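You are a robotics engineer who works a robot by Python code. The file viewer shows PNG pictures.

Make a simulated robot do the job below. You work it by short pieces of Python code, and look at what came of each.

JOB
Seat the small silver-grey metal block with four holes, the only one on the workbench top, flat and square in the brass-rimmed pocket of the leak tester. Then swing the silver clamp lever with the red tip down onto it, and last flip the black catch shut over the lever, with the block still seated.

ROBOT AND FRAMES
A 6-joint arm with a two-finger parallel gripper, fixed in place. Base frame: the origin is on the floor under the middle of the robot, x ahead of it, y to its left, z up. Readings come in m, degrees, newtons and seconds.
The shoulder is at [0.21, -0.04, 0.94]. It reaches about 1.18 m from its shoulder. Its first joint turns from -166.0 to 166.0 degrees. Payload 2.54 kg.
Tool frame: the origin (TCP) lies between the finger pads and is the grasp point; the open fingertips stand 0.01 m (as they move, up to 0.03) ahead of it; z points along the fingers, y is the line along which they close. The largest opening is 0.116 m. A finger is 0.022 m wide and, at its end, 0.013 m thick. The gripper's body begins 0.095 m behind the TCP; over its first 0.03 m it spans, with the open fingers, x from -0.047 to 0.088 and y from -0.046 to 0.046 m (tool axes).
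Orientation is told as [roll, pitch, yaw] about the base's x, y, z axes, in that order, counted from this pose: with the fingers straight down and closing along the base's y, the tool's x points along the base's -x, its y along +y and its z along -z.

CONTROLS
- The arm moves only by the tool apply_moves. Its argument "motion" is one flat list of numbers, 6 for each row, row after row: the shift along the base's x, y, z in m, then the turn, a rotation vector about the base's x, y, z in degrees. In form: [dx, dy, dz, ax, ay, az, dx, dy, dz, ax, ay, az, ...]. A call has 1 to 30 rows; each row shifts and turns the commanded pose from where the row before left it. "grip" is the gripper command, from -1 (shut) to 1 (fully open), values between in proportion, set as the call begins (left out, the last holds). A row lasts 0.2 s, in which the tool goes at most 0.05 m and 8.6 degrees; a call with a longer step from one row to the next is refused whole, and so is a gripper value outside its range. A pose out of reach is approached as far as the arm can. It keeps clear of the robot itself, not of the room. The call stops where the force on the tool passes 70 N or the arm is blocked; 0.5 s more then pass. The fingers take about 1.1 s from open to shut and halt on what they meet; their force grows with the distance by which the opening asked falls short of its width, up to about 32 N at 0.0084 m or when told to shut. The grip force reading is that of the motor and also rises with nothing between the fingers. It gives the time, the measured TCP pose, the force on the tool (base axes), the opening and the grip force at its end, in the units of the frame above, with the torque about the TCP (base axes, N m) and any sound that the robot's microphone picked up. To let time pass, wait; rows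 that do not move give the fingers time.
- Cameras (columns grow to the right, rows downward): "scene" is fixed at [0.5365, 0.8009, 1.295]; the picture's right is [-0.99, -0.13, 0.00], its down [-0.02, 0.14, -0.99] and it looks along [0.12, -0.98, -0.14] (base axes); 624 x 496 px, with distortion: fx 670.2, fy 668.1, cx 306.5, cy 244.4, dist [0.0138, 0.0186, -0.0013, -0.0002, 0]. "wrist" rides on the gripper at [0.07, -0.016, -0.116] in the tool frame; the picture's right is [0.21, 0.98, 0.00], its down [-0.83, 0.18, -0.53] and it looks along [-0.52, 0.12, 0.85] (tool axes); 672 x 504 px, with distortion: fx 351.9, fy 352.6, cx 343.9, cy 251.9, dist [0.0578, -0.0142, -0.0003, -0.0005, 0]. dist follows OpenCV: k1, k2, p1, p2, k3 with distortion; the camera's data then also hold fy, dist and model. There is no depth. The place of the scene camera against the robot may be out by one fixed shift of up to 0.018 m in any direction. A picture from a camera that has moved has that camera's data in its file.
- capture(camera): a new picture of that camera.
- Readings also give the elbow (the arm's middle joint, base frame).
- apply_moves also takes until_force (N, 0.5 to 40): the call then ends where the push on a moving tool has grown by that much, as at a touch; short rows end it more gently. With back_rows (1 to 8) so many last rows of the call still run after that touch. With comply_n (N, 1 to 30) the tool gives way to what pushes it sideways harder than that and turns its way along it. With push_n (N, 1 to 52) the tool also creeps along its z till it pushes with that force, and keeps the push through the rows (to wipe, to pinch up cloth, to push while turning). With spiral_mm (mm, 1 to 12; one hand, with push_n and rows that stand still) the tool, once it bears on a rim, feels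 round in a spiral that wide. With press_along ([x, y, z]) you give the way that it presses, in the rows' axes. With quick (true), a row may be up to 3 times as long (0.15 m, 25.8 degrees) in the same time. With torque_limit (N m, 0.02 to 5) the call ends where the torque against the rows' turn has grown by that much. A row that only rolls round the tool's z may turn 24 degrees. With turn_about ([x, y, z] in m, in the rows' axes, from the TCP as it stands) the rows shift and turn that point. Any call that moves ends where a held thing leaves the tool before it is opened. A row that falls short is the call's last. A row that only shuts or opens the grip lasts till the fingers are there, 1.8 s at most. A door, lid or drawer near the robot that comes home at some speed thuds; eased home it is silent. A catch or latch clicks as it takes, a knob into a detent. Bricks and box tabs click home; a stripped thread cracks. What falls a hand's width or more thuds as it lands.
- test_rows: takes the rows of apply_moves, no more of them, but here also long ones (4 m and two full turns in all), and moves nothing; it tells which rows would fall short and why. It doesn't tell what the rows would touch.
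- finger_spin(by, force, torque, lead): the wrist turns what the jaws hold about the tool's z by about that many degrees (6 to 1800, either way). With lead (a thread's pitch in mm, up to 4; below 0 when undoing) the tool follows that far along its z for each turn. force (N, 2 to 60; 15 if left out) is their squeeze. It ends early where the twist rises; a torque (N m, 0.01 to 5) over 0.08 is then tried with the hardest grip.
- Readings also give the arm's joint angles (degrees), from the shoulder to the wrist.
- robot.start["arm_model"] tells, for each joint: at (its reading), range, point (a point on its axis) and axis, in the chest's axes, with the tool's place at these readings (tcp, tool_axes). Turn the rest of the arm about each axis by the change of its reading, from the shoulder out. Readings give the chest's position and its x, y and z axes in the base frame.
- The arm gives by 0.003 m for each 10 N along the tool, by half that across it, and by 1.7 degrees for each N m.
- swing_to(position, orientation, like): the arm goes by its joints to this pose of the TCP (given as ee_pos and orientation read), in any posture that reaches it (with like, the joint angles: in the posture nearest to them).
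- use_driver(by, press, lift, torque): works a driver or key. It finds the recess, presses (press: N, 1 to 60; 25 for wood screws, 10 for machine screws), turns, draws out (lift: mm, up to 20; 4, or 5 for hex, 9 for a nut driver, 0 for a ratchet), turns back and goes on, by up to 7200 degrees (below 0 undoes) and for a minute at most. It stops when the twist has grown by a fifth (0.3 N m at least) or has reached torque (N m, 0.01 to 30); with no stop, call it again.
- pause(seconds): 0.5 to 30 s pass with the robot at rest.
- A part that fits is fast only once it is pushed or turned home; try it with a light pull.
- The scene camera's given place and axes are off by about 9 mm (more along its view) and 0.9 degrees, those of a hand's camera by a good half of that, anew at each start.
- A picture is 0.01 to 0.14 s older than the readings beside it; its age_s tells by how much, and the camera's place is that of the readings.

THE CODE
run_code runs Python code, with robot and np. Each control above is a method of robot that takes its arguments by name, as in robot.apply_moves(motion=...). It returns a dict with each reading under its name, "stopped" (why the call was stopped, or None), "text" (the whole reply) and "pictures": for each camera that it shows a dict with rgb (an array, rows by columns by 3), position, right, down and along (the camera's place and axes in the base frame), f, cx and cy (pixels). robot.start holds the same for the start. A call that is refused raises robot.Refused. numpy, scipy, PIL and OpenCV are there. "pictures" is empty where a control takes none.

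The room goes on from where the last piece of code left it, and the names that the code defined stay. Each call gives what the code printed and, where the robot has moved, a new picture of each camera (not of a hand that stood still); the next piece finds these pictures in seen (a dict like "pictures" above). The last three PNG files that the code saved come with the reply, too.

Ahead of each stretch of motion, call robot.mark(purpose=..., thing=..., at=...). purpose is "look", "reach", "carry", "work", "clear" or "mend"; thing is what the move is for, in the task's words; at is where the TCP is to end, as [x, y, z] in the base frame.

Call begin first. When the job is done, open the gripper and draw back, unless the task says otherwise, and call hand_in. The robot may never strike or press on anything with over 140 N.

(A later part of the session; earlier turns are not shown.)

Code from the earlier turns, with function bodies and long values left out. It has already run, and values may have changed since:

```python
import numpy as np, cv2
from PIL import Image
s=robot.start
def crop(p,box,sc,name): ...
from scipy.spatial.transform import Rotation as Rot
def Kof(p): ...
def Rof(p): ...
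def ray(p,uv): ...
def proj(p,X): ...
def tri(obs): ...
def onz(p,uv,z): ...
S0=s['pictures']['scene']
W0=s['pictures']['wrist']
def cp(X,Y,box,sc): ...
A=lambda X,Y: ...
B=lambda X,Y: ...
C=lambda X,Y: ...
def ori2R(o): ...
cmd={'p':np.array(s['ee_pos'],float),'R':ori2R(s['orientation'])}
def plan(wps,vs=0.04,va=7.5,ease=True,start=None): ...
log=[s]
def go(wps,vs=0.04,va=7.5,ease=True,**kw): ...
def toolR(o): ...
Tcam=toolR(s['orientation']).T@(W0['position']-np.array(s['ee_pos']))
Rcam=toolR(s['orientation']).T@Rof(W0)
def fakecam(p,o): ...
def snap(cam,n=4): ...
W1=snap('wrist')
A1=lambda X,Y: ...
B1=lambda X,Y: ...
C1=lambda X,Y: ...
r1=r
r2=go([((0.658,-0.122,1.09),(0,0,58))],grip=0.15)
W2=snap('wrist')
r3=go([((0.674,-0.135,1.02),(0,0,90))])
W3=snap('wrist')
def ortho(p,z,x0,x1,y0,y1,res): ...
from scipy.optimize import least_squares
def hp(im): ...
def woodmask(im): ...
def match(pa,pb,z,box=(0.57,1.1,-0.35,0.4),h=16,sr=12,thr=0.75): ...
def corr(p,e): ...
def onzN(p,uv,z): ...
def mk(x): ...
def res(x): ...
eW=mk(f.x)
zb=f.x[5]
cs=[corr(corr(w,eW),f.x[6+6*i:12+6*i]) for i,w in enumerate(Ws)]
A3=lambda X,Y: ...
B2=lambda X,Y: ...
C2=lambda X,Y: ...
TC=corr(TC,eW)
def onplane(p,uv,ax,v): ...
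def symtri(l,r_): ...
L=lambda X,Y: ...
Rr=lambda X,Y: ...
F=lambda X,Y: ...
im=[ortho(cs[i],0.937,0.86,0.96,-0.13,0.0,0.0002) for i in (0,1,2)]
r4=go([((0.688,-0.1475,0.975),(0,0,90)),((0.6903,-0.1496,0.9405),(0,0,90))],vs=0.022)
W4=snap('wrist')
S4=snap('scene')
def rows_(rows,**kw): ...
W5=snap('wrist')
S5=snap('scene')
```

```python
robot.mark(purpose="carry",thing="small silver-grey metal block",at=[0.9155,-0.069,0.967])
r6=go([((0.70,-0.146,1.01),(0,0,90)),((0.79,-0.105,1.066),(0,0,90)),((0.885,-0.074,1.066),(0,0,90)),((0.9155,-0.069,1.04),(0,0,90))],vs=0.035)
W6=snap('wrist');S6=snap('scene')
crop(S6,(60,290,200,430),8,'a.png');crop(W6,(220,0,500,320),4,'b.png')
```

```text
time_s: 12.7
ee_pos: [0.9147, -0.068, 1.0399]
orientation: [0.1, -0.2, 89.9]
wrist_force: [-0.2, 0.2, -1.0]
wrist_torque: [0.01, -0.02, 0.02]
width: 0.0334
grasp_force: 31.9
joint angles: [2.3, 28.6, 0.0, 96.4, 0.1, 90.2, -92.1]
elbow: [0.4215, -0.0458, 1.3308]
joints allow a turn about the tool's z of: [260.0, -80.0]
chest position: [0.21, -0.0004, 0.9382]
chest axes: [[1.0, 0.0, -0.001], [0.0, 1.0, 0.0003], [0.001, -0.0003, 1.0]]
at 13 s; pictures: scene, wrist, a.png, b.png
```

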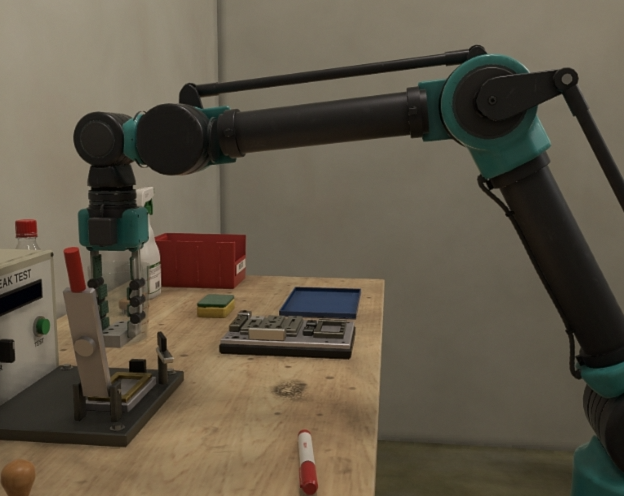

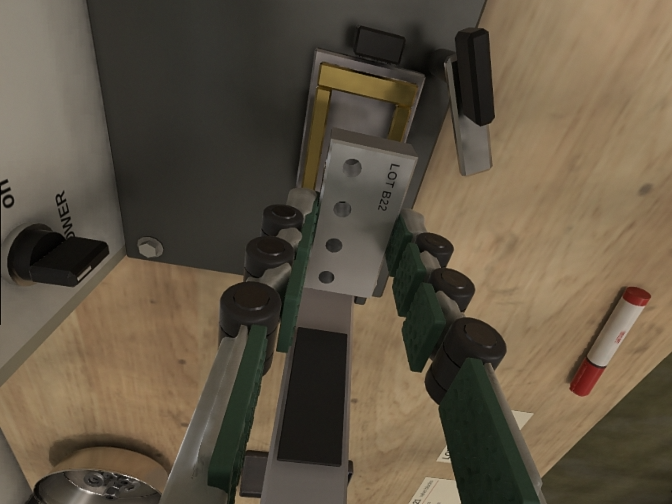

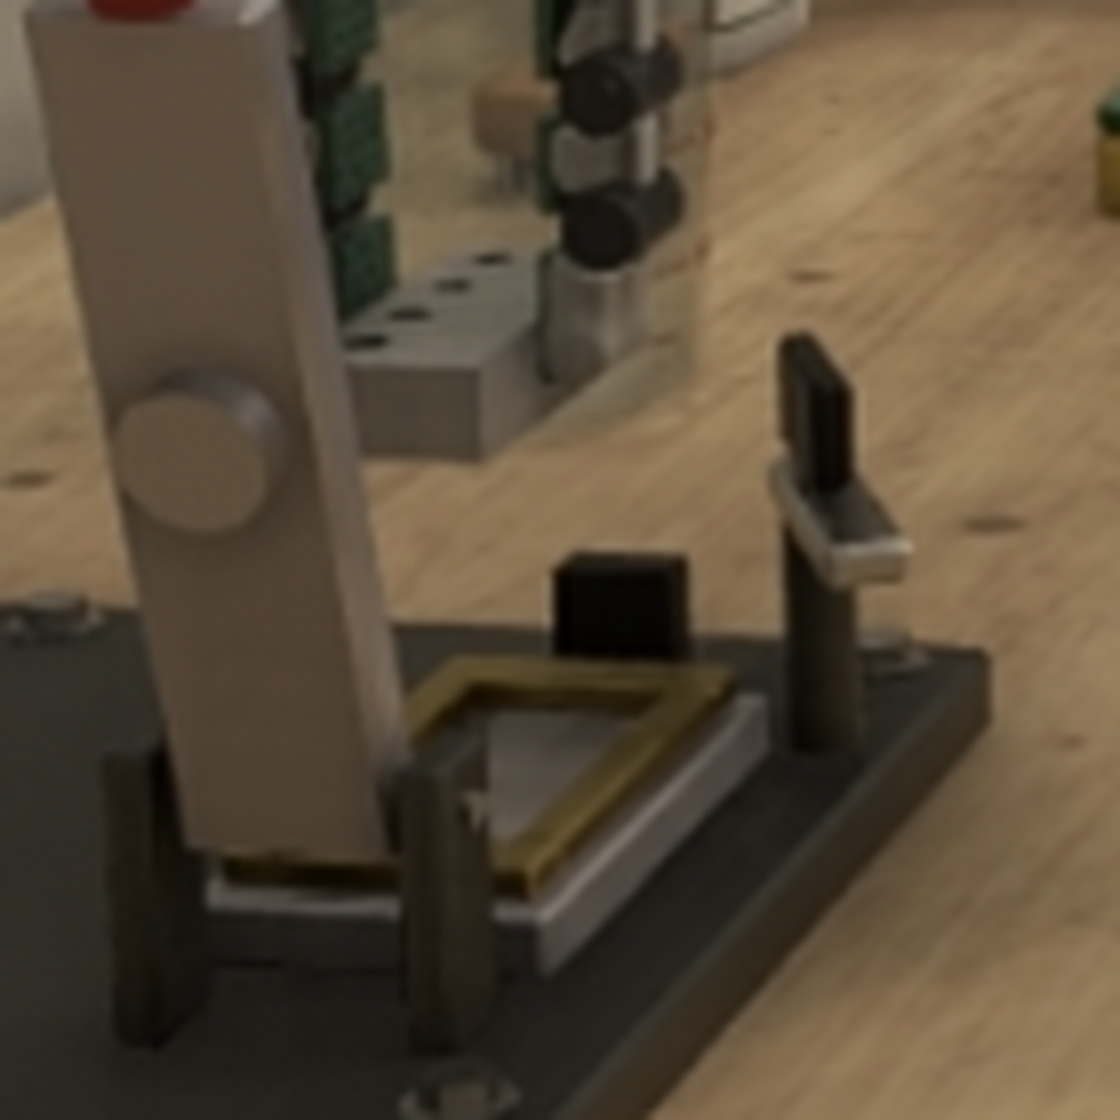

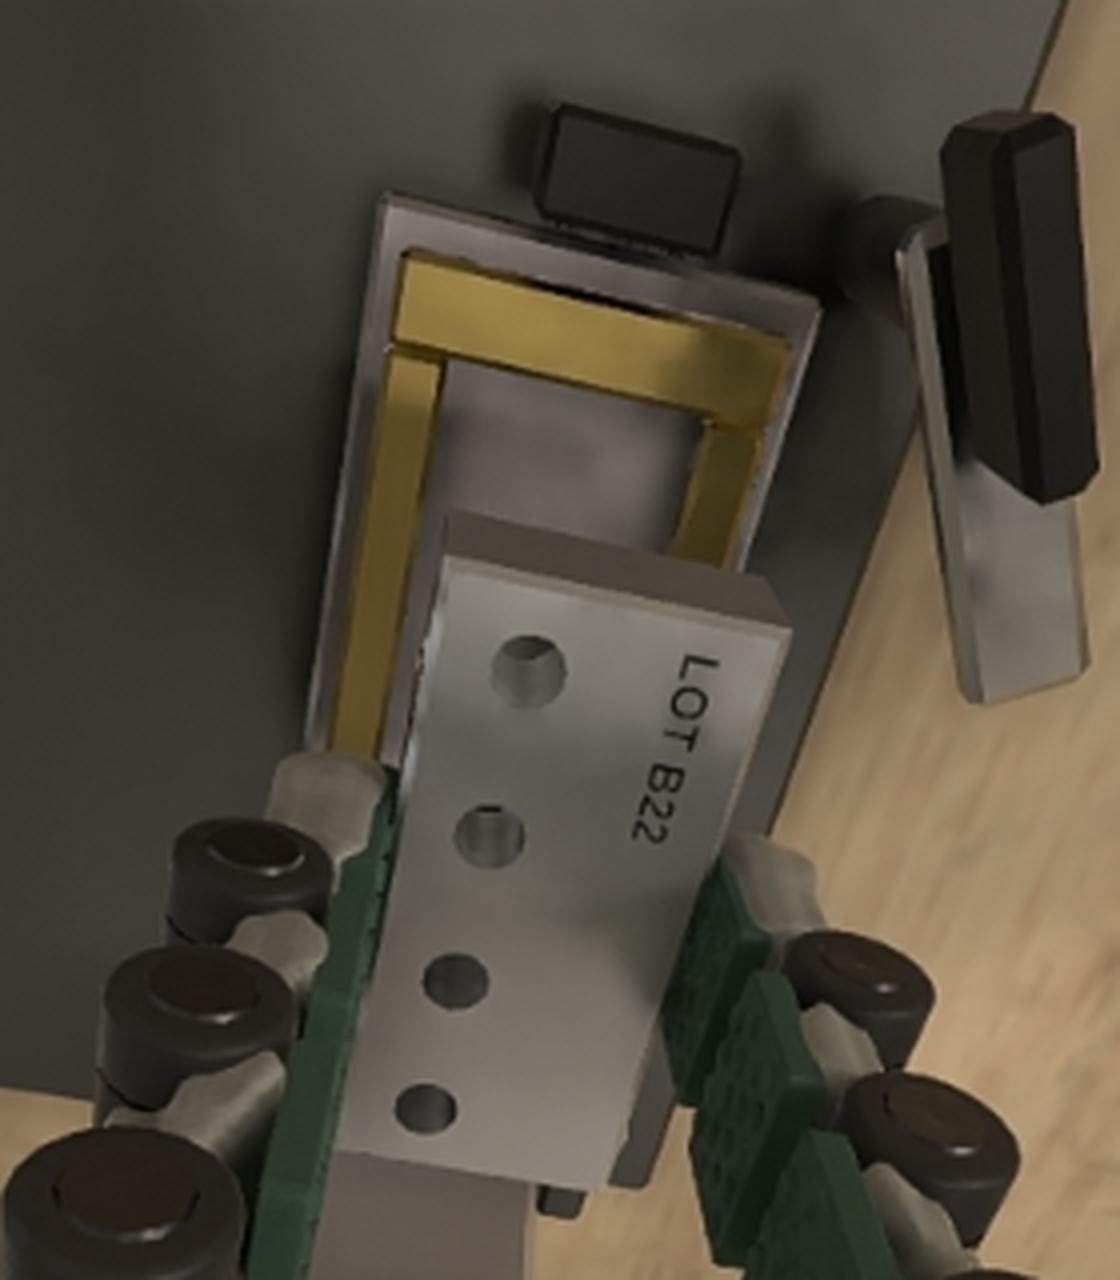

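```python
c6=corr(W6,eW);B6=lambda X,Y:cp(X,Y,(220,0),4)
c5=corr(W5,eW);B5=lambda X,Y:cp(X,Y,(220,100),4)
for uv in [(530,272),(489,437),(456,581),(426,709)]: print('hole5',onz(c5,B5(*uv),0.9203))
dz=c6['position'][2]-c5['position'][2];zt=0.9203+dz;print(zt,c6['position'],c5['position'])
for uv in [(530,672),(489,837),(456,981),(426,1109),(443,555),(793,629),(598,1192),(337,1148)]: print('blk',onz(c6,B6(*uv),zt))
for uv in [(448,512),(765,577)]: print('blkbot',onz(c6,B6(*uv),zt-0.017))
for nm,uv in dict(in1=(447,360),in2=(707,418),in1b=(381,755),in2b=(672,550),o1=(403,251),o2=(793,341),o1b=(327,748),o2b=(730,565)).items(): print(nm,onz(c6,B6(*uv),0.936),onz(c6,B6(*uv),0.932))
print('rim+- tri',tri([(c6,B6(403,251)),(cs[1],A1(276,493))]))
print('rim-- tri',tri([(c6,B6(790,345)),(cs[2],C2(600,333))]))
print('bar tip',tri([(c6,B6(1083,676)),(cs[2],C2(908,563)),(cs[1],A1(535,362))]),tri([(c6,B6(981,701)),(cs[2],C2(858,632)),(cs[1],A1(530,412))]))
print('wing',tri([(c6,B6(1043,503)),(cs[2],C2(447,583)),(cs[1],A1(328,465))]),tri([(c6,B6(1012,153)),(cs[2],C2(76,405)),(cs[1],A1(150,455))]))
im=ortho(c6,0.936,0.86,0.96,-0.16,-0.02,0.0002);im2=ortho(c6,zt,0.86,0.96,-0.16,-0.02,0.0002)
Image.fromarray(np.vstack([im,im2])).save('a.png')
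Image.fromarray(np.hstack([ortho(c6,0.997,0.83,0.91,-0.16,-0.07,0.00015),ortho(c6,0.976,0.83,0.91,-0.16,-0.07,0.00015)])).save('b.png')
```

```text
hole5 [ 0.6969 -0.1772  0.9203]
hole5 [ 0.6972 -0.1594  0.9203]
hole5 [ 0.6971 -0.1417  0.9203]
hole5 [ 0.6971 -0.1238  0.9203]
1.0241989759257724 [ 0.9351 -0.1397  1.1554] [ 0.7105 -0.2219  1.0515]
blk [ 0.9216 -0.0947  1.0242]
blk [ 0.9218 -0.0769  1.0242]
blk [ 0.9217 -0.0591  1.0242]
blk [ 0.9217 -0.0412  1.0242]
blk [ 0.9318 -0.1037  1.0242]
blk [ 0.8983 -0.1039  1.0242]
blk [ 0.899  -0.0331  1.0242]
blk [ 0.931  -0.0333  1.0242]
blkbot [ 0.9317 -0.1033  1.0072]
blkbot [ 0.8981 -0.1038  1.0072]
in1 [ 0.934 -0.106  0.936] [ 0.934  -0.1054  0.932 ]
in2 [ 0.8957 -0.1065  0.936 ] [ 0.895  -0.1059  0.932 ]
in1b [ 0.9335 -0.0455  0.936 ] [ 0.9334 -0.0438  0.932 ]
in2b [ 0.8955 -0.0875  0.936 ] [ 0.8948 -0.0866  0.932 ]
o1 [ 0.9424 -0.1179  0.936 ] [ 0.9425 -0.1175  0.932 ]
o2 [ 0.8869 -0.1185  0.936 ] [ 0.886  -0.1181  0.932 ]
o1b [ 0.9424 -0.0449  0.936 ] [ 0.9425 -0.0431  0.932 ]
o2b [ 0.8861 -0.0872  0.936 ] [ 0.8852 -0.0863  0.932 ]
rim+- tri (array([ 0.9423, -0.1183,  0.9379]), [0.0002553512734738977, 0.000255351273473913])
rim-- tri (array([ 0.8878, -0.1182,  0.9393]), [8.273581361756339e-05, 8.273581361760673e-05])
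bar tip (array([ 0.8446, -0.0922,  0.9739]), [0.0003205519926353925, 7.710102230353628e-05, 0.00031211988603108284]) (array([ 0.8563, -0.0866,  0.974 ]), [0.0006598255361805742, 0.0007919922998432998, 0.0012932153920790837])
wing (array([ 0.8684, -0.1156,  0.9961]), [0.0008831843547920241, 0.00010796357546745545, 0.0009453026686765718]) (array([ 0.8849, -0.144 ,  0.9956]), [0.0003215619740221088, 0.0003759064331201775, 0.0003649242496692518])
at 13 s; pictures: a.png, b.png
```

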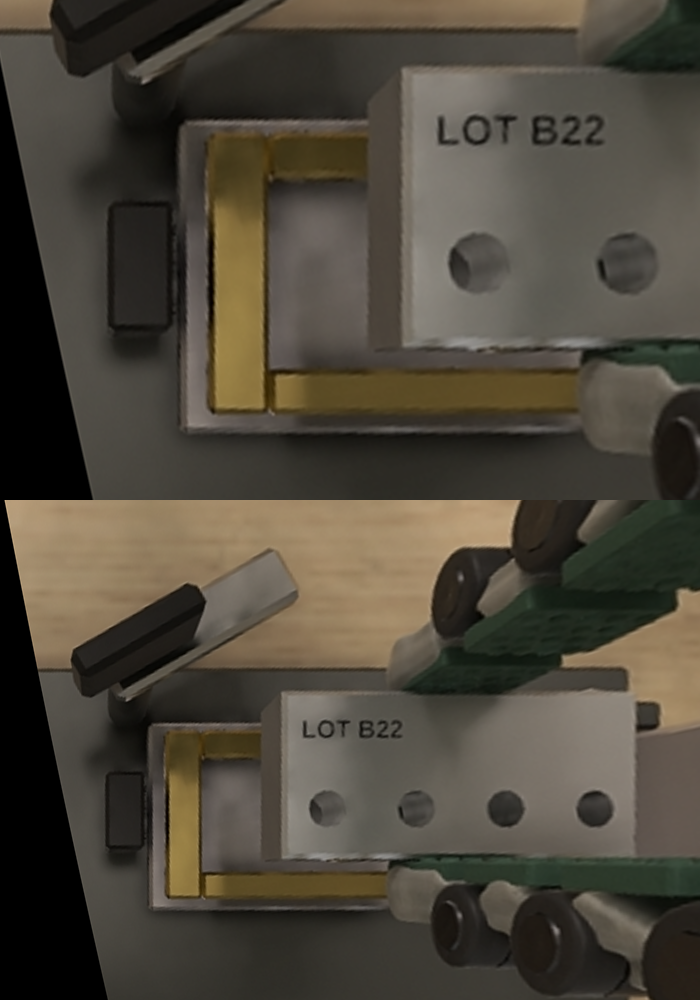

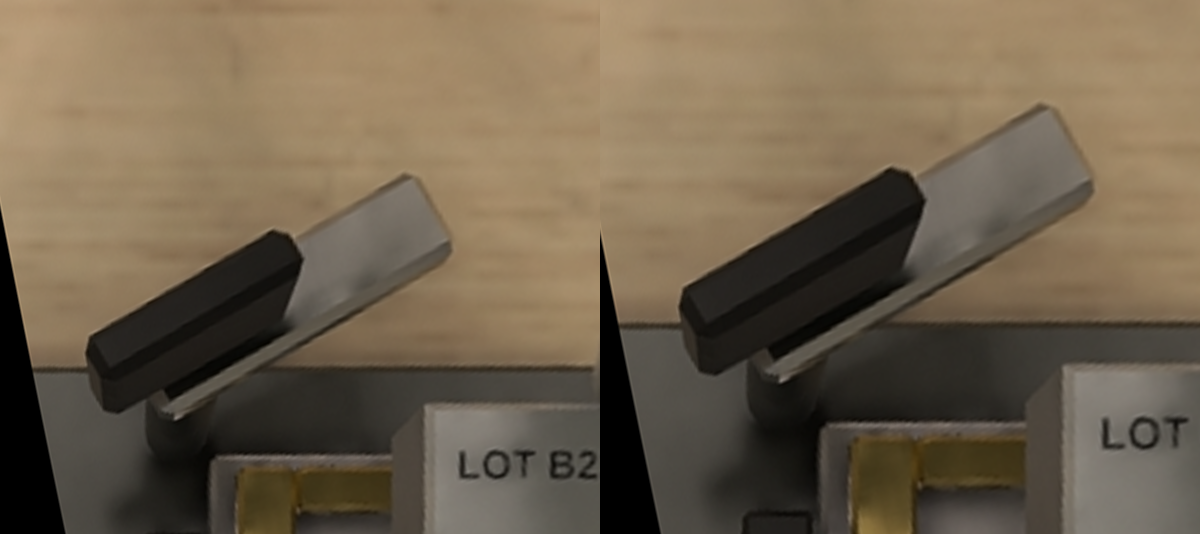

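```python
robot.mark(purpose="carry",thing="small silver-grey metal block",at=[0.9153,-0.0692,0.965])
r7=go([((0.9153,-0.0692,0.976),(0,0,90))],vs=0.025)
r8=rows_([[0,0,-0.003,0,0,0]]*5,until_force=4)
W8=snap('wrist');S8=snap('scene')
crop(S8,(60,310,200,450),8,'a.png');crop(W8,(220,40,500,320),4,'b.png')
```

```text
time_s: 13.9
ee_pos: [0.9136, -0.0687, 0.976]
orientation: [0.1, -0.2, 89.9]
wrist_force: [-0.6, -0.2, -0.7]
wrist_torque: [0.0, 0.01, 0.04]
width: 0.0334
grasp_force: 31.8
joint angles: [2.4, 30.0, 0.0, 105.0, 0.1, 90.2, -92.2]
elbow: [0.432, -0.047, 1.327]
joints allow a turn about the tool's z of: [260.0, -80.0]
chest position: [0.21, -0.0004, 0.9382]
chest axes: [[1.0, 0.0, -0.001], [0.0, 1.0, 0.0003], [0.001, -0.0003, 1.0]]
time_s: 15.4
ee_pos: [0.916, -0.0691, 0.9675]
orientation: [0.2, -0.1, 89.9]
wrist_force: [0.0, 0.4, -0.6]
wrist_torque: [-0.03, -0.04, 0.02]
width: 0.0334
grasp_force: 32.2
joint angles: [2.4, 30.5, 0.0, 106.2, 0.1, 90.2, -92.3]
elbow: [0.4357, -0.0476, 1.3222]
joints allow a turn about the tool's z of: [260.0, -80.0]
chest position: [0.21, -0.0004, 0.9382]
chest axes: [[1.0, 0.0, -0.001], [0.0, 1.0, 0.0003], [0.001, -0.0003, 1.0]]
stopped in row 5: the force on the tool changed by as much as was asked; the commanded pose now lies on the row's line, as far along as the tool got
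at 15 s; pictures: scene, wrist, a.png, b.png
```

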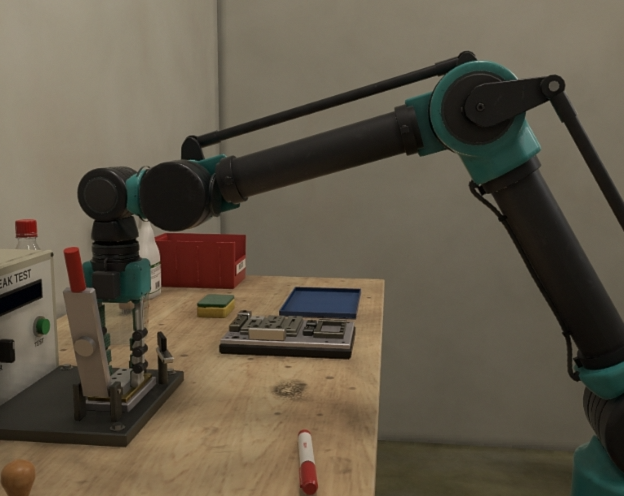

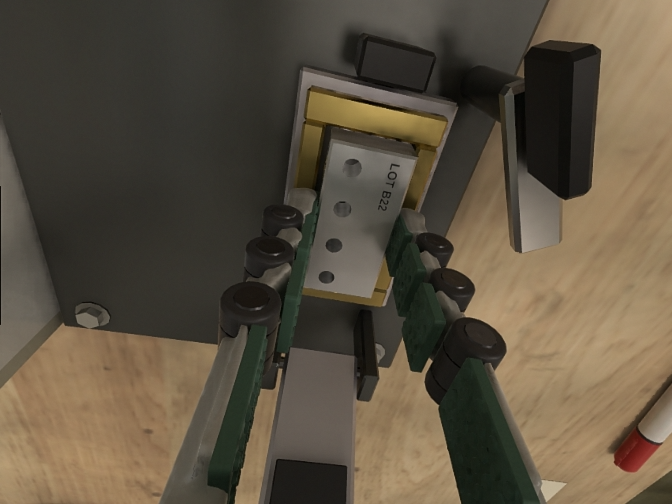

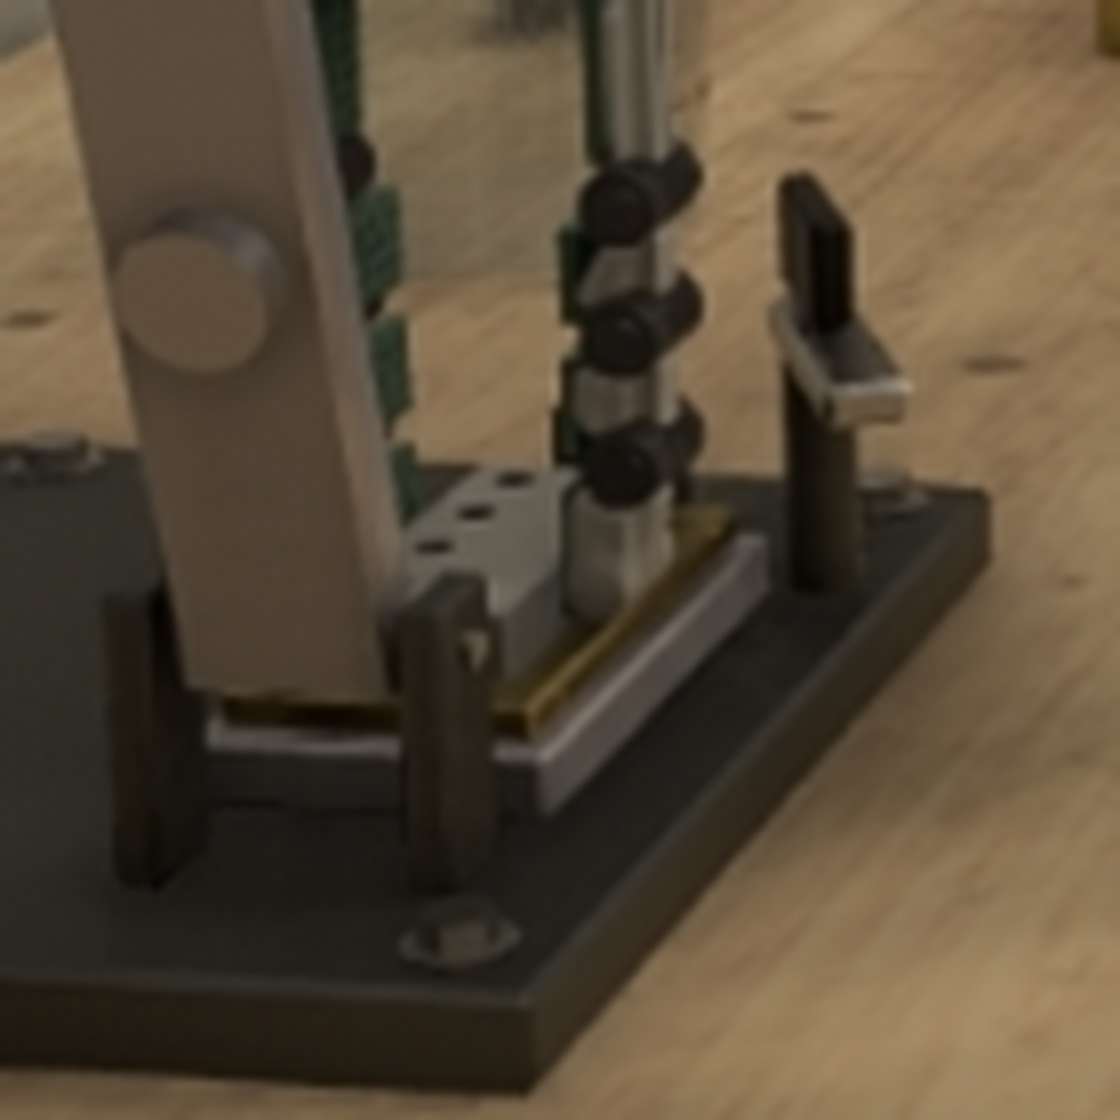

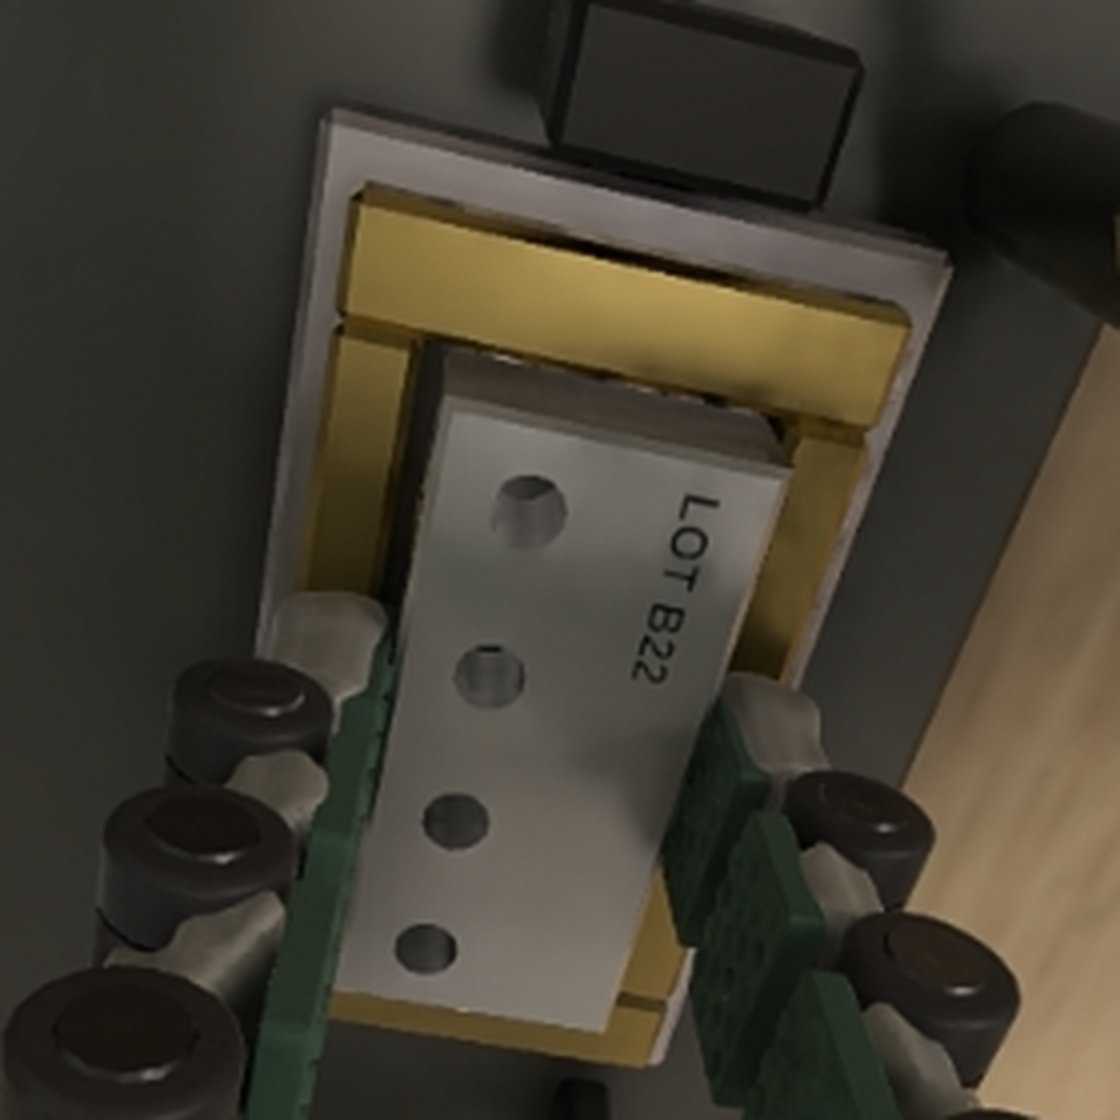

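```python
c8=corr(W8,eW);B8=lambda X,Y:cp(X,Y,(220,40),4)
print('blk bottom',zb+c8['position'][2]-c5['position'][2])
for nm,a,b in [('rim',(403,251),(357,193)),('rim2',(793,341),(912,317)),('plate',(386,193),(330,110)),('plate2',(824,300),(953,258)),('rest',(562,107),(585,3)),('rest2',(738,160),(857,68))]:
    print(nm,*tri([(c6,B6(*a)),(c8,B8(*b))]))
print('far rim',onz(c8,B8(650,1068),0.9375),onz(c8,B8(620,1000),0.9375),onz(c8,B8(420,340),0.9375),'blk',onz(c8,B8(603,1032),0.9505),onz(c8,B8(443,395),0.9505))
B4=lambda X,Y:cp(X,Y,(230,330),9);A6=lambda X,Y:cp(X,Y,(60,290),8)
PP=[((0.6973,-0.1765,0.9203),B4(479,431)),((0.6973,-0.1226,0.9203),B4(426,544)),((0.9216,-0.0947,1.0242),A6(492,259)),((0.9217,-0.0412,1.0242),A6(364,342)),((0.8828,0.0083,0.9604),C1(476,567)),((0.877,0.0342,0.9224),C1(462,852)),((0.8872,-0.1183,0.9375),C1(738,428)),((0.8872,-0.0195,0.9375),C1(530,628))]
Xr,_=tri([(cs[0],(273,208)),(cs[1],(508,218))]);print('marker',Xr,_)
Xb,_=tri([(cs[0],C(284,903)),(cs[1],(133.5,399.5))]);print('button',Xb,_)
PP+=[(Xb,A(228,482)),(Xr,(310,489))]
Tt=np.array(s['ee_pos'])
PP+=[(Tt+[0,-0.060,-0.009],cp(324,647,(500,0),8)),(Tt+[0,0.062,-0.009],cp(620,525,(500,0),8))]
fs=least_squares(lambda e:np.r_[np.concatenate([proj(corr(S0,e),X)[0]-uv for X,uv in PP]),e[:3]/0.02],np.zeros(6),x_scale=0.001)
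eS=fs.x;print(eS,fs.fun.round(1));cS=corr(S8,eS)
print('redtip',tri([(cS,A(357,99)),(cs[0],C(545,1077))]))
print('red root',tri([(cS,A(392,300)),(cs[0],C(561,948)),(cs[1],(302,473))]))
crop(S8,(40,235,140,420),6,'a.png');crop(W8,(450,20,630,270),4,'b.png');crop(W1,(250,310,350,504),6,'c.png')
```

```text
blk bottom 0.9336671480551142
rim [ 0.943  -0.117   0.9267] [0.0003331895789569687, 0.0003331895789569785]
rim2 [ 0.8853 -0.1179  0.9293] [8.44831624387339e-05, 8.448316243868372e-05]
plate [ 0.9466 -0.1235  0.9269] [0.0004677290091806198, 0.0004677290091805292]
plate2 [ 0.8814 -0.1233  0.9232] [5.957699897425051e-05, 5.957699897415262e-05]
rest [ 0.9252 -0.1378  0.9345] [0.0002580436045971512, 0.0002580436045970889]
rest2 [ 0.9019 -0.1377  0.9426] [0.00042269634354589385, 0.00042269634354582245]
far rim [ 0.8868 -0.0199  0.9375] [ 0.8938 -0.0305  0.9375] [ 0.9347 -0.1073  0.9375] blk [ 0.8983 -0.0353  0.9505] [ 0.9318 -0.1061  0.9505]
marker [0.6146 0.1351 0.9168] [0.0008710138865213313, 0.0008710138865214098]
button [ 1.0638 -0.1298  1.0017] [0.0002058445014962906, 0.00020584450149626002]
[ 0.0115  0.0026 -0.0003 -0.0188 -0.0146 -0.0058] [ 1.2  0.2  0.8  0.6  0.5 -0.8  0.4 -0.6  0.4  0.5 -0.7  0.9  0.5  0.6
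 -0.3  1.1 -2.2 -0.7 -0.5 -2.   1.5 -0.6 -1.1  0.9  0.6  0.1 -0. ]
redtip (array([0.9116, 0.0612, 1.1566]), [0.0001660788541631558, 0.00016607885416304976])
red root (array([0.9121, 0.0478, 1.1052]), [0.0006734744385122957, 0.0009434365443075877, 0.0010393278538521143])
at 15 s; pictures: a.png, b.png, c.png
```

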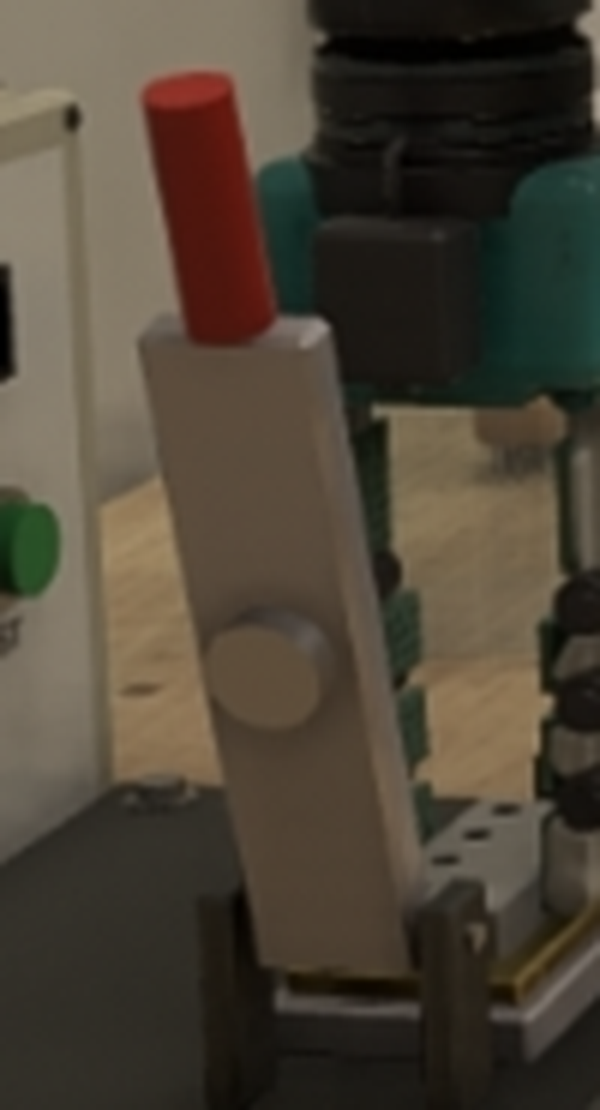

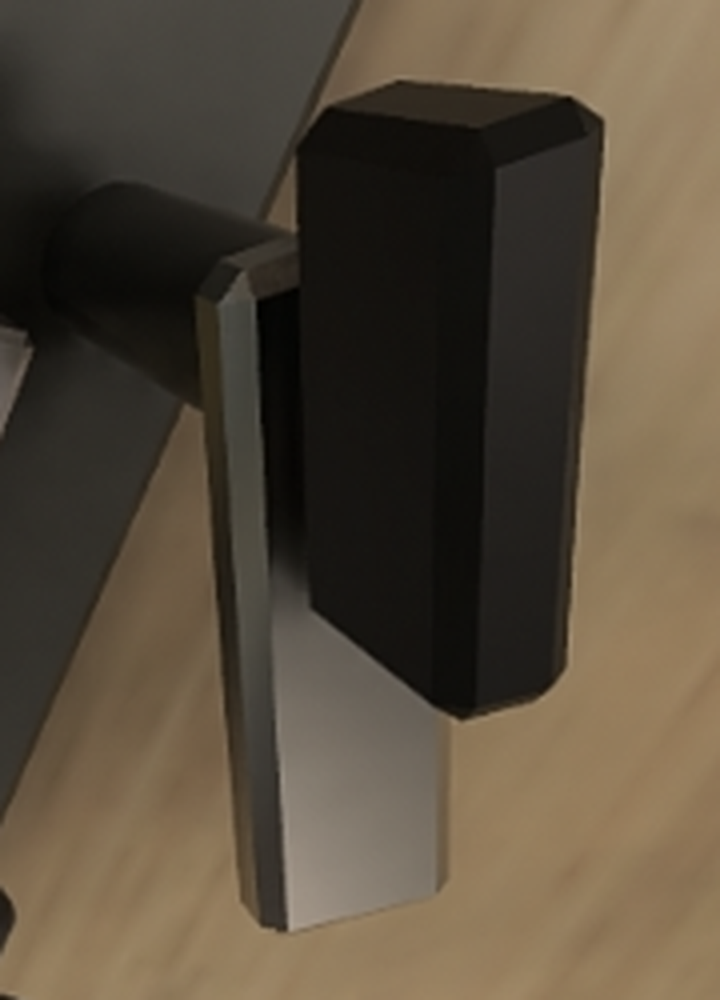

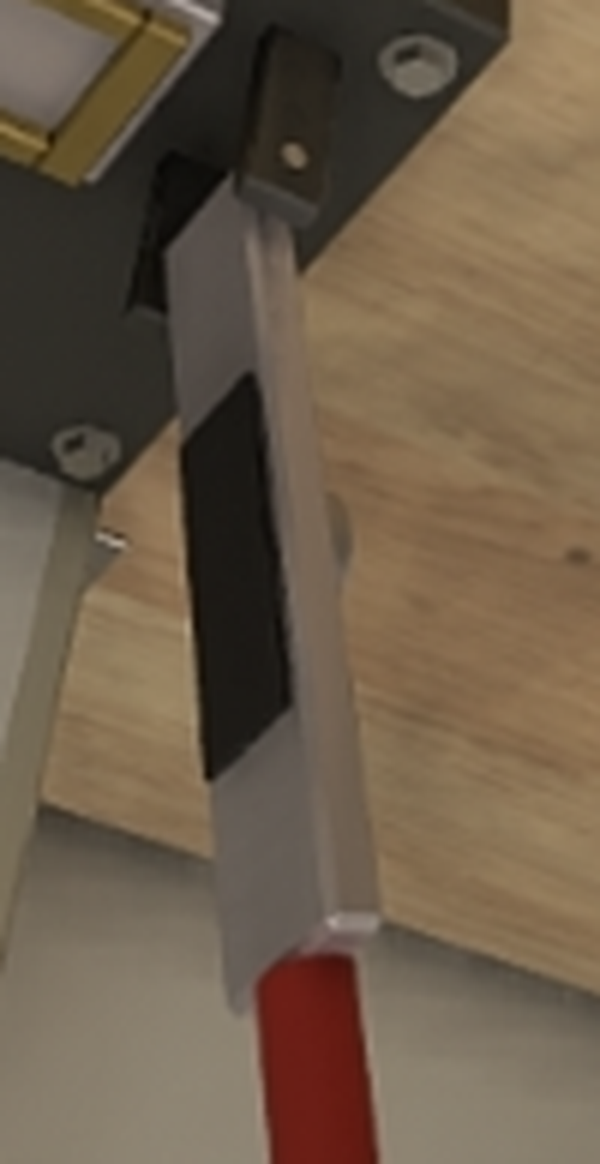

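```python
print('beaker',onz(cS,(125,343),0.9026),onz(cS,(148,338),0.9026))
print('block top',onplane(cS,cp(514,479,(60,310),8),1,-0.096),'rim',onplane(cS,C1(738,428),1,-0.1183))
H=np.array([0.914,0.0083,0.9604])
def lev(a,th,r=0.188):
    R=Rot.from_rotvec([th,0,0],degrees=True)*ori2R((0,0,90))
    pad=H+r*np.array([0,-np.cos(np.radians(a)),np.sin(np.radians(a))])
    return pad-0.018*toolR(R)[:,2],R
cmd['p']=np.array([0.9153,-0.0692,0.9675]);cmd['R']=ori2R((0,0,90))
robot.mark(purpose="clear",thing="small silver-grey metal block",at=[0.9153,-0.0692,0.9675])
r9=rows_([[0]*6],grip=-0.17)
W9=snap('wrist',2)
crop(W9,(220,40,500,320),4,'b.png')
if r9['width']>0.043:
    robot.mark(purpose="reach",thing="silver clamp lever with the red tip",at=lev(105,-30)[0].tolist())
    r10=go([((0.915,-0.066,1.05),(0,0,90)),((0.9145,-0.012,1.145),lev(105,-17)[1]),lev(105,-30)],vs=0.035)
    W10=snap('wrist');S10=snap('scene')
    crop(S10,(20,180,160,320),7,'a.png')
```

```text
beaker [ 1.0334 -0.3583  0.9026] [ 1.0023 -0.3949  0.9026]
block top [ 0.9218 -0.096   0.9504] rim [ 0.8879 -0.1183  0.9385]
time_s: 16.4
ee_pos: [0.9158, -0.0686, 0.9679]
orientation: [0.3, -0.1, 89.9]
wrist_force: [-0.1, 1.0, 0.6]
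mean force: [0.13, 0.01, -0.1]
wrist_torque: [0.0, -0.02, 0.0]
width: 0.0482
grasp_force: 0.1
joint angles: [2.4, 30.5, 0.0, 106.1, 0.1, 90.2, -92.2]
elbow: [0.4357, -0.0476, 1.3222]
joints allow a turn about the tool's z of: [260.0, -80.0]
chest position: [0.2099, -0.0004, 0.9382]
chest axes: [[1.0, 0.0, -0.001], [0.0, 1.0, 0.0003], [0.001, -0.0003, 1.0]]
time_s: 18.6
ee_pos: [0.9136, 0.065, 1.1578]
orientation: [0.2, 30.1, 89.7]
wrist_force: [0.3, -0.2, -0.1]
wrist_torque: [0.08, -0.01, -0.02]
width: 0.0482
grasp_force: 0.0
joint angles: [-18.0, 34.0, 0.0, 80.8, -28.8, 99.0, -74.0]
elbow: [0.4459, 0.0356, 1.3082]
joints allow a turn about the tool's z of: [240.0, -90.0]
chest position: [0.2117, 0.0001, 0.9385]
chest axes: [[1.0, -0.0002, -0.001], [0.0002, 1.0, -0.0004], [0.001, 0.0004, 1.0]]
at 19 s; pictures: scene, wrist, b.png, a.png
```

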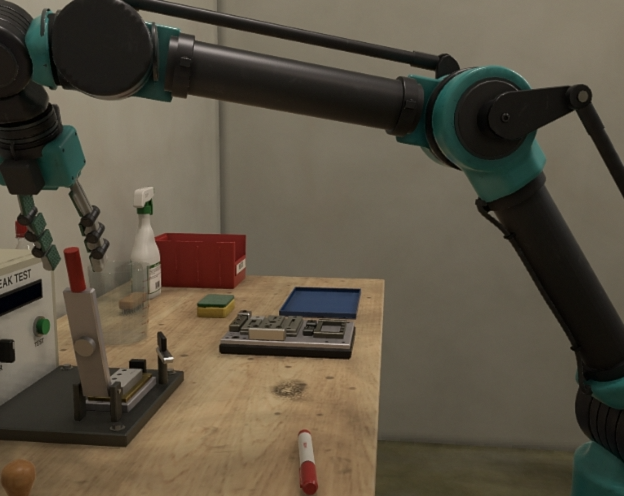

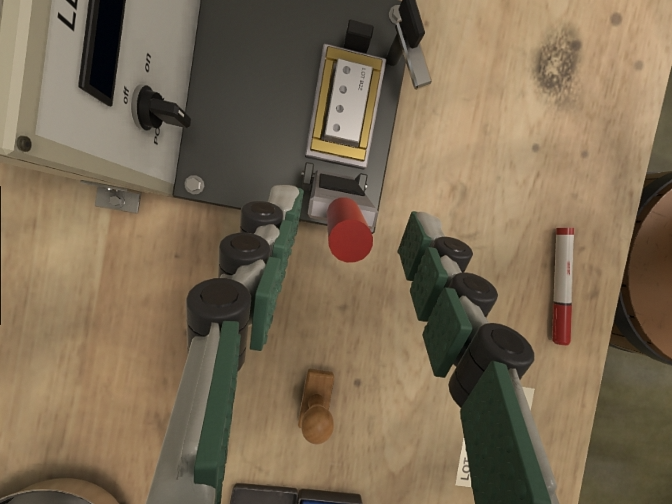

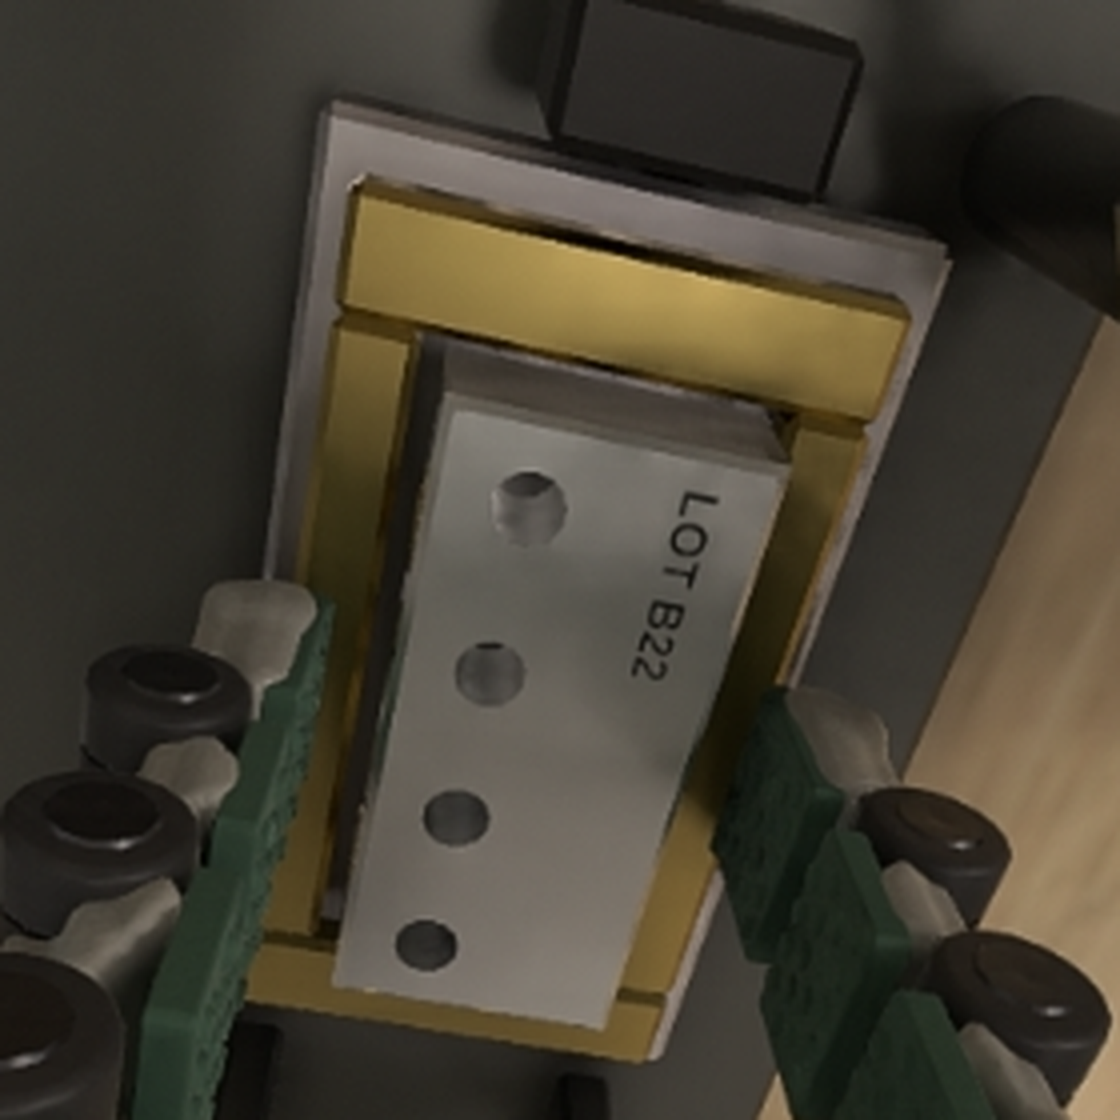

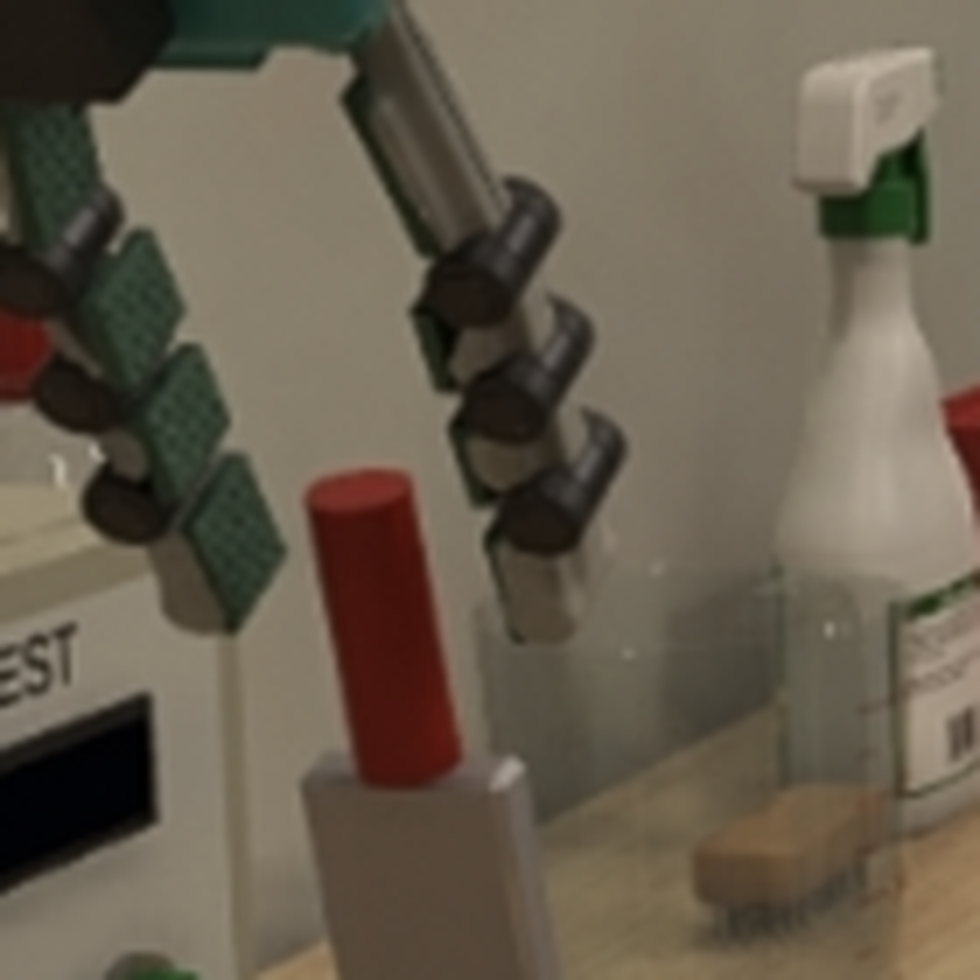

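```python
c10=corr(W10,eW)
X,e=tri([(c10,(350.2,239.8)),(cs[0],C(545,1077)),(cS,A(357,99))]);print(X,e,toolR(r10['orientation']).T@(X-r10['ee_pos']))
print(tri([(c10,(350.2,239.8)),(cs[0],C(545,1077))]))
print(proj(c10,[[0.8828,0.0083,0.9604],[0.946,0.0083,0.9604]]))
crop(W10,(290,0,440,270),4.5,'a.png')
wp=[lev(a,10-40*a/105) for a in np.linspace(105,3,18)[1:]]
rows,_,_=plan(wp,vs=0.02);print(len(rows),robot.test_rows(motion=rows.ravel().tolist())['text'])
p,R=lev(0,10);print(p,p+toolR(R)@Tcam)
```

```text
[0.9132 0.061  1.156 ] [0.0015651138723423354, 0.0004722317907653986, 0.001365134865781844] [0.0026 0.0004 0.0035]
(array([0.9142, 0.0612, 1.155 ]), [0.0006643482703201759, 0.0006643482703201296])
[[366.7809 185.2341]
 [300.6116 171.7121]]
19 every row is in reach
[ 0.914  -0.1828  0.9781] [ 0.9302 -0.2718  1.0789]
at 19 s; pictures: scene, wrist, a.png
```

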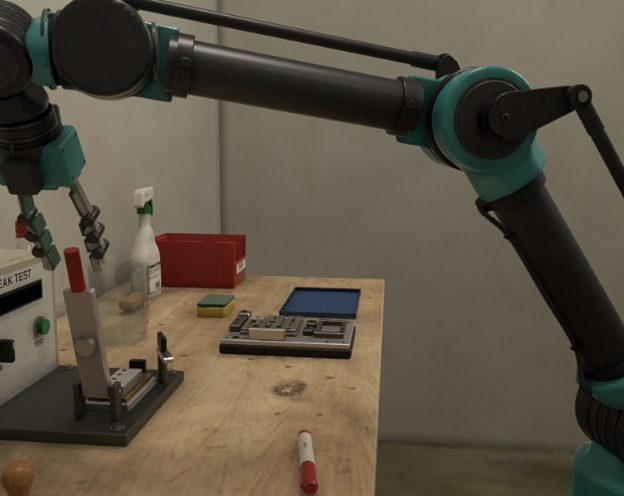

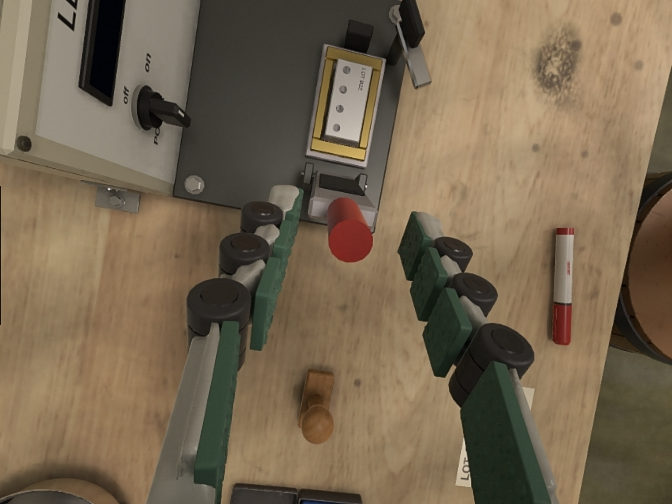

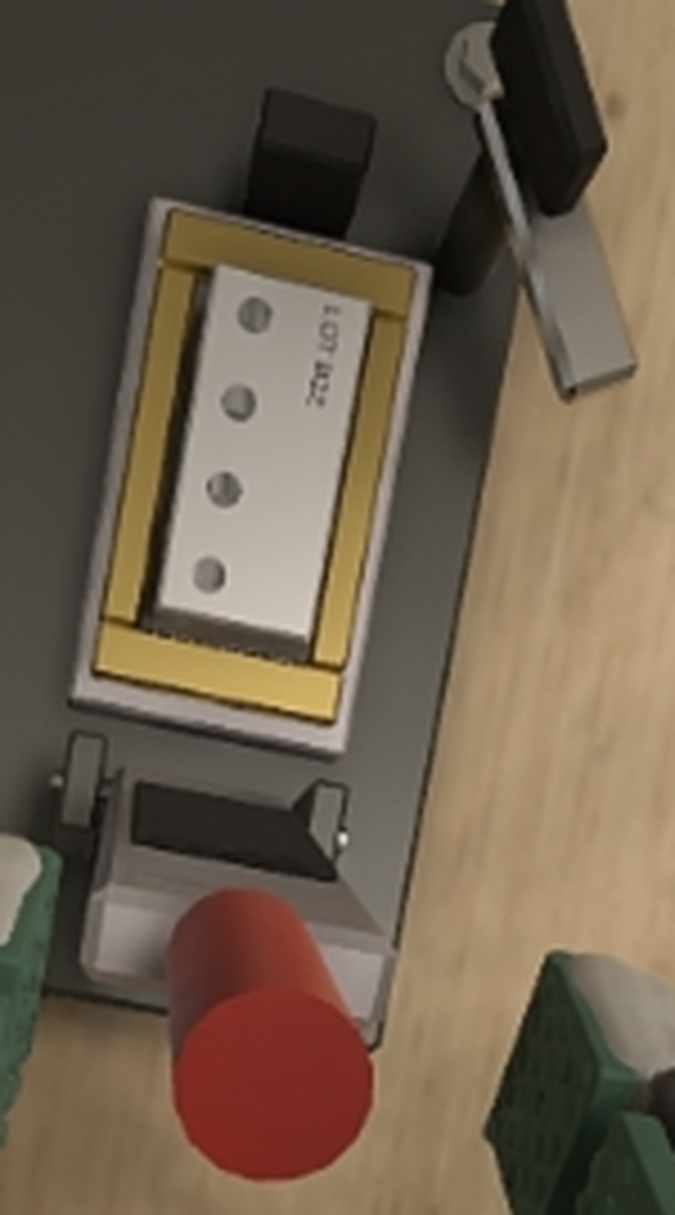

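```python
r11=rows_([[0]*6],grip=-0.75)
robot.mark(purpose="work",thing="silver clamp lever with the red tip",at=lev(0,10)[0].tolist())
if r11['grasp_force']>5:
    r12=go([lev(a,10-40*a/105) for a in np.linspace(105,60,9)[1:]],vs=0.018)
    W12=snap('wrist',2);S12=snap('scene',2);crop(S12,(30,200,190,380),6,'a.png')
```

```text
time_s: 19.8
ee_pos: [0.9146, 0.0659, 1.1577]
orientation: [-0.2, 30.1, 89.8]
wrist_force: [6.9, 0.3, 0.2]
mean force: [2.5, 0.25, 0.27]
wrist_torque: [-0.02, -0.1, 0.01]
width: 0.018
grasp_force: 12.0
joint angles: [-18.0, 34.0, 0.0, 80.9, -28.9, 98.8, -74.1]
elbow: [0.4459, 0.0356, 1.3082]
joints allow a turn about the tool's z of: [240.0, -90.0]
chest position: [0.212, 0.0001, 0.9384]
chest axes: [[1.0, 0.0, -0.0013], [0.0, 1.0, -0.0003], [0.0013, 0.0003, 1.0]]
time_s: 22.2
ee_pos: [0.9157, -0.0808, 1.1389]
orientation: [0.0, 12.9, 89.9]
wrist_force: [0.8, -0.6, 0.4]
wrist_torque: [0.01, -0.07, -0.02]
width: 0.018
grasp_force: 11.7
joint angles: [-1.1, 28.4, 0.0, 82.9, -12.9, 90.2, -88.8]
elbow: [0.4211, -0.0339, 1.3313]
joints allow a turn about the tool's z of: [260.0, -80.0]
chest position: [0.2118, -0.0004, 0.9385]
chest axes: [[1.0, 0.0001, -0.0011], [-0.0001, 1.0, 0.0002], [0.0011, -0.0002, 1.0]]
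at 22 s; pictures: scene, wrist, a.png
```

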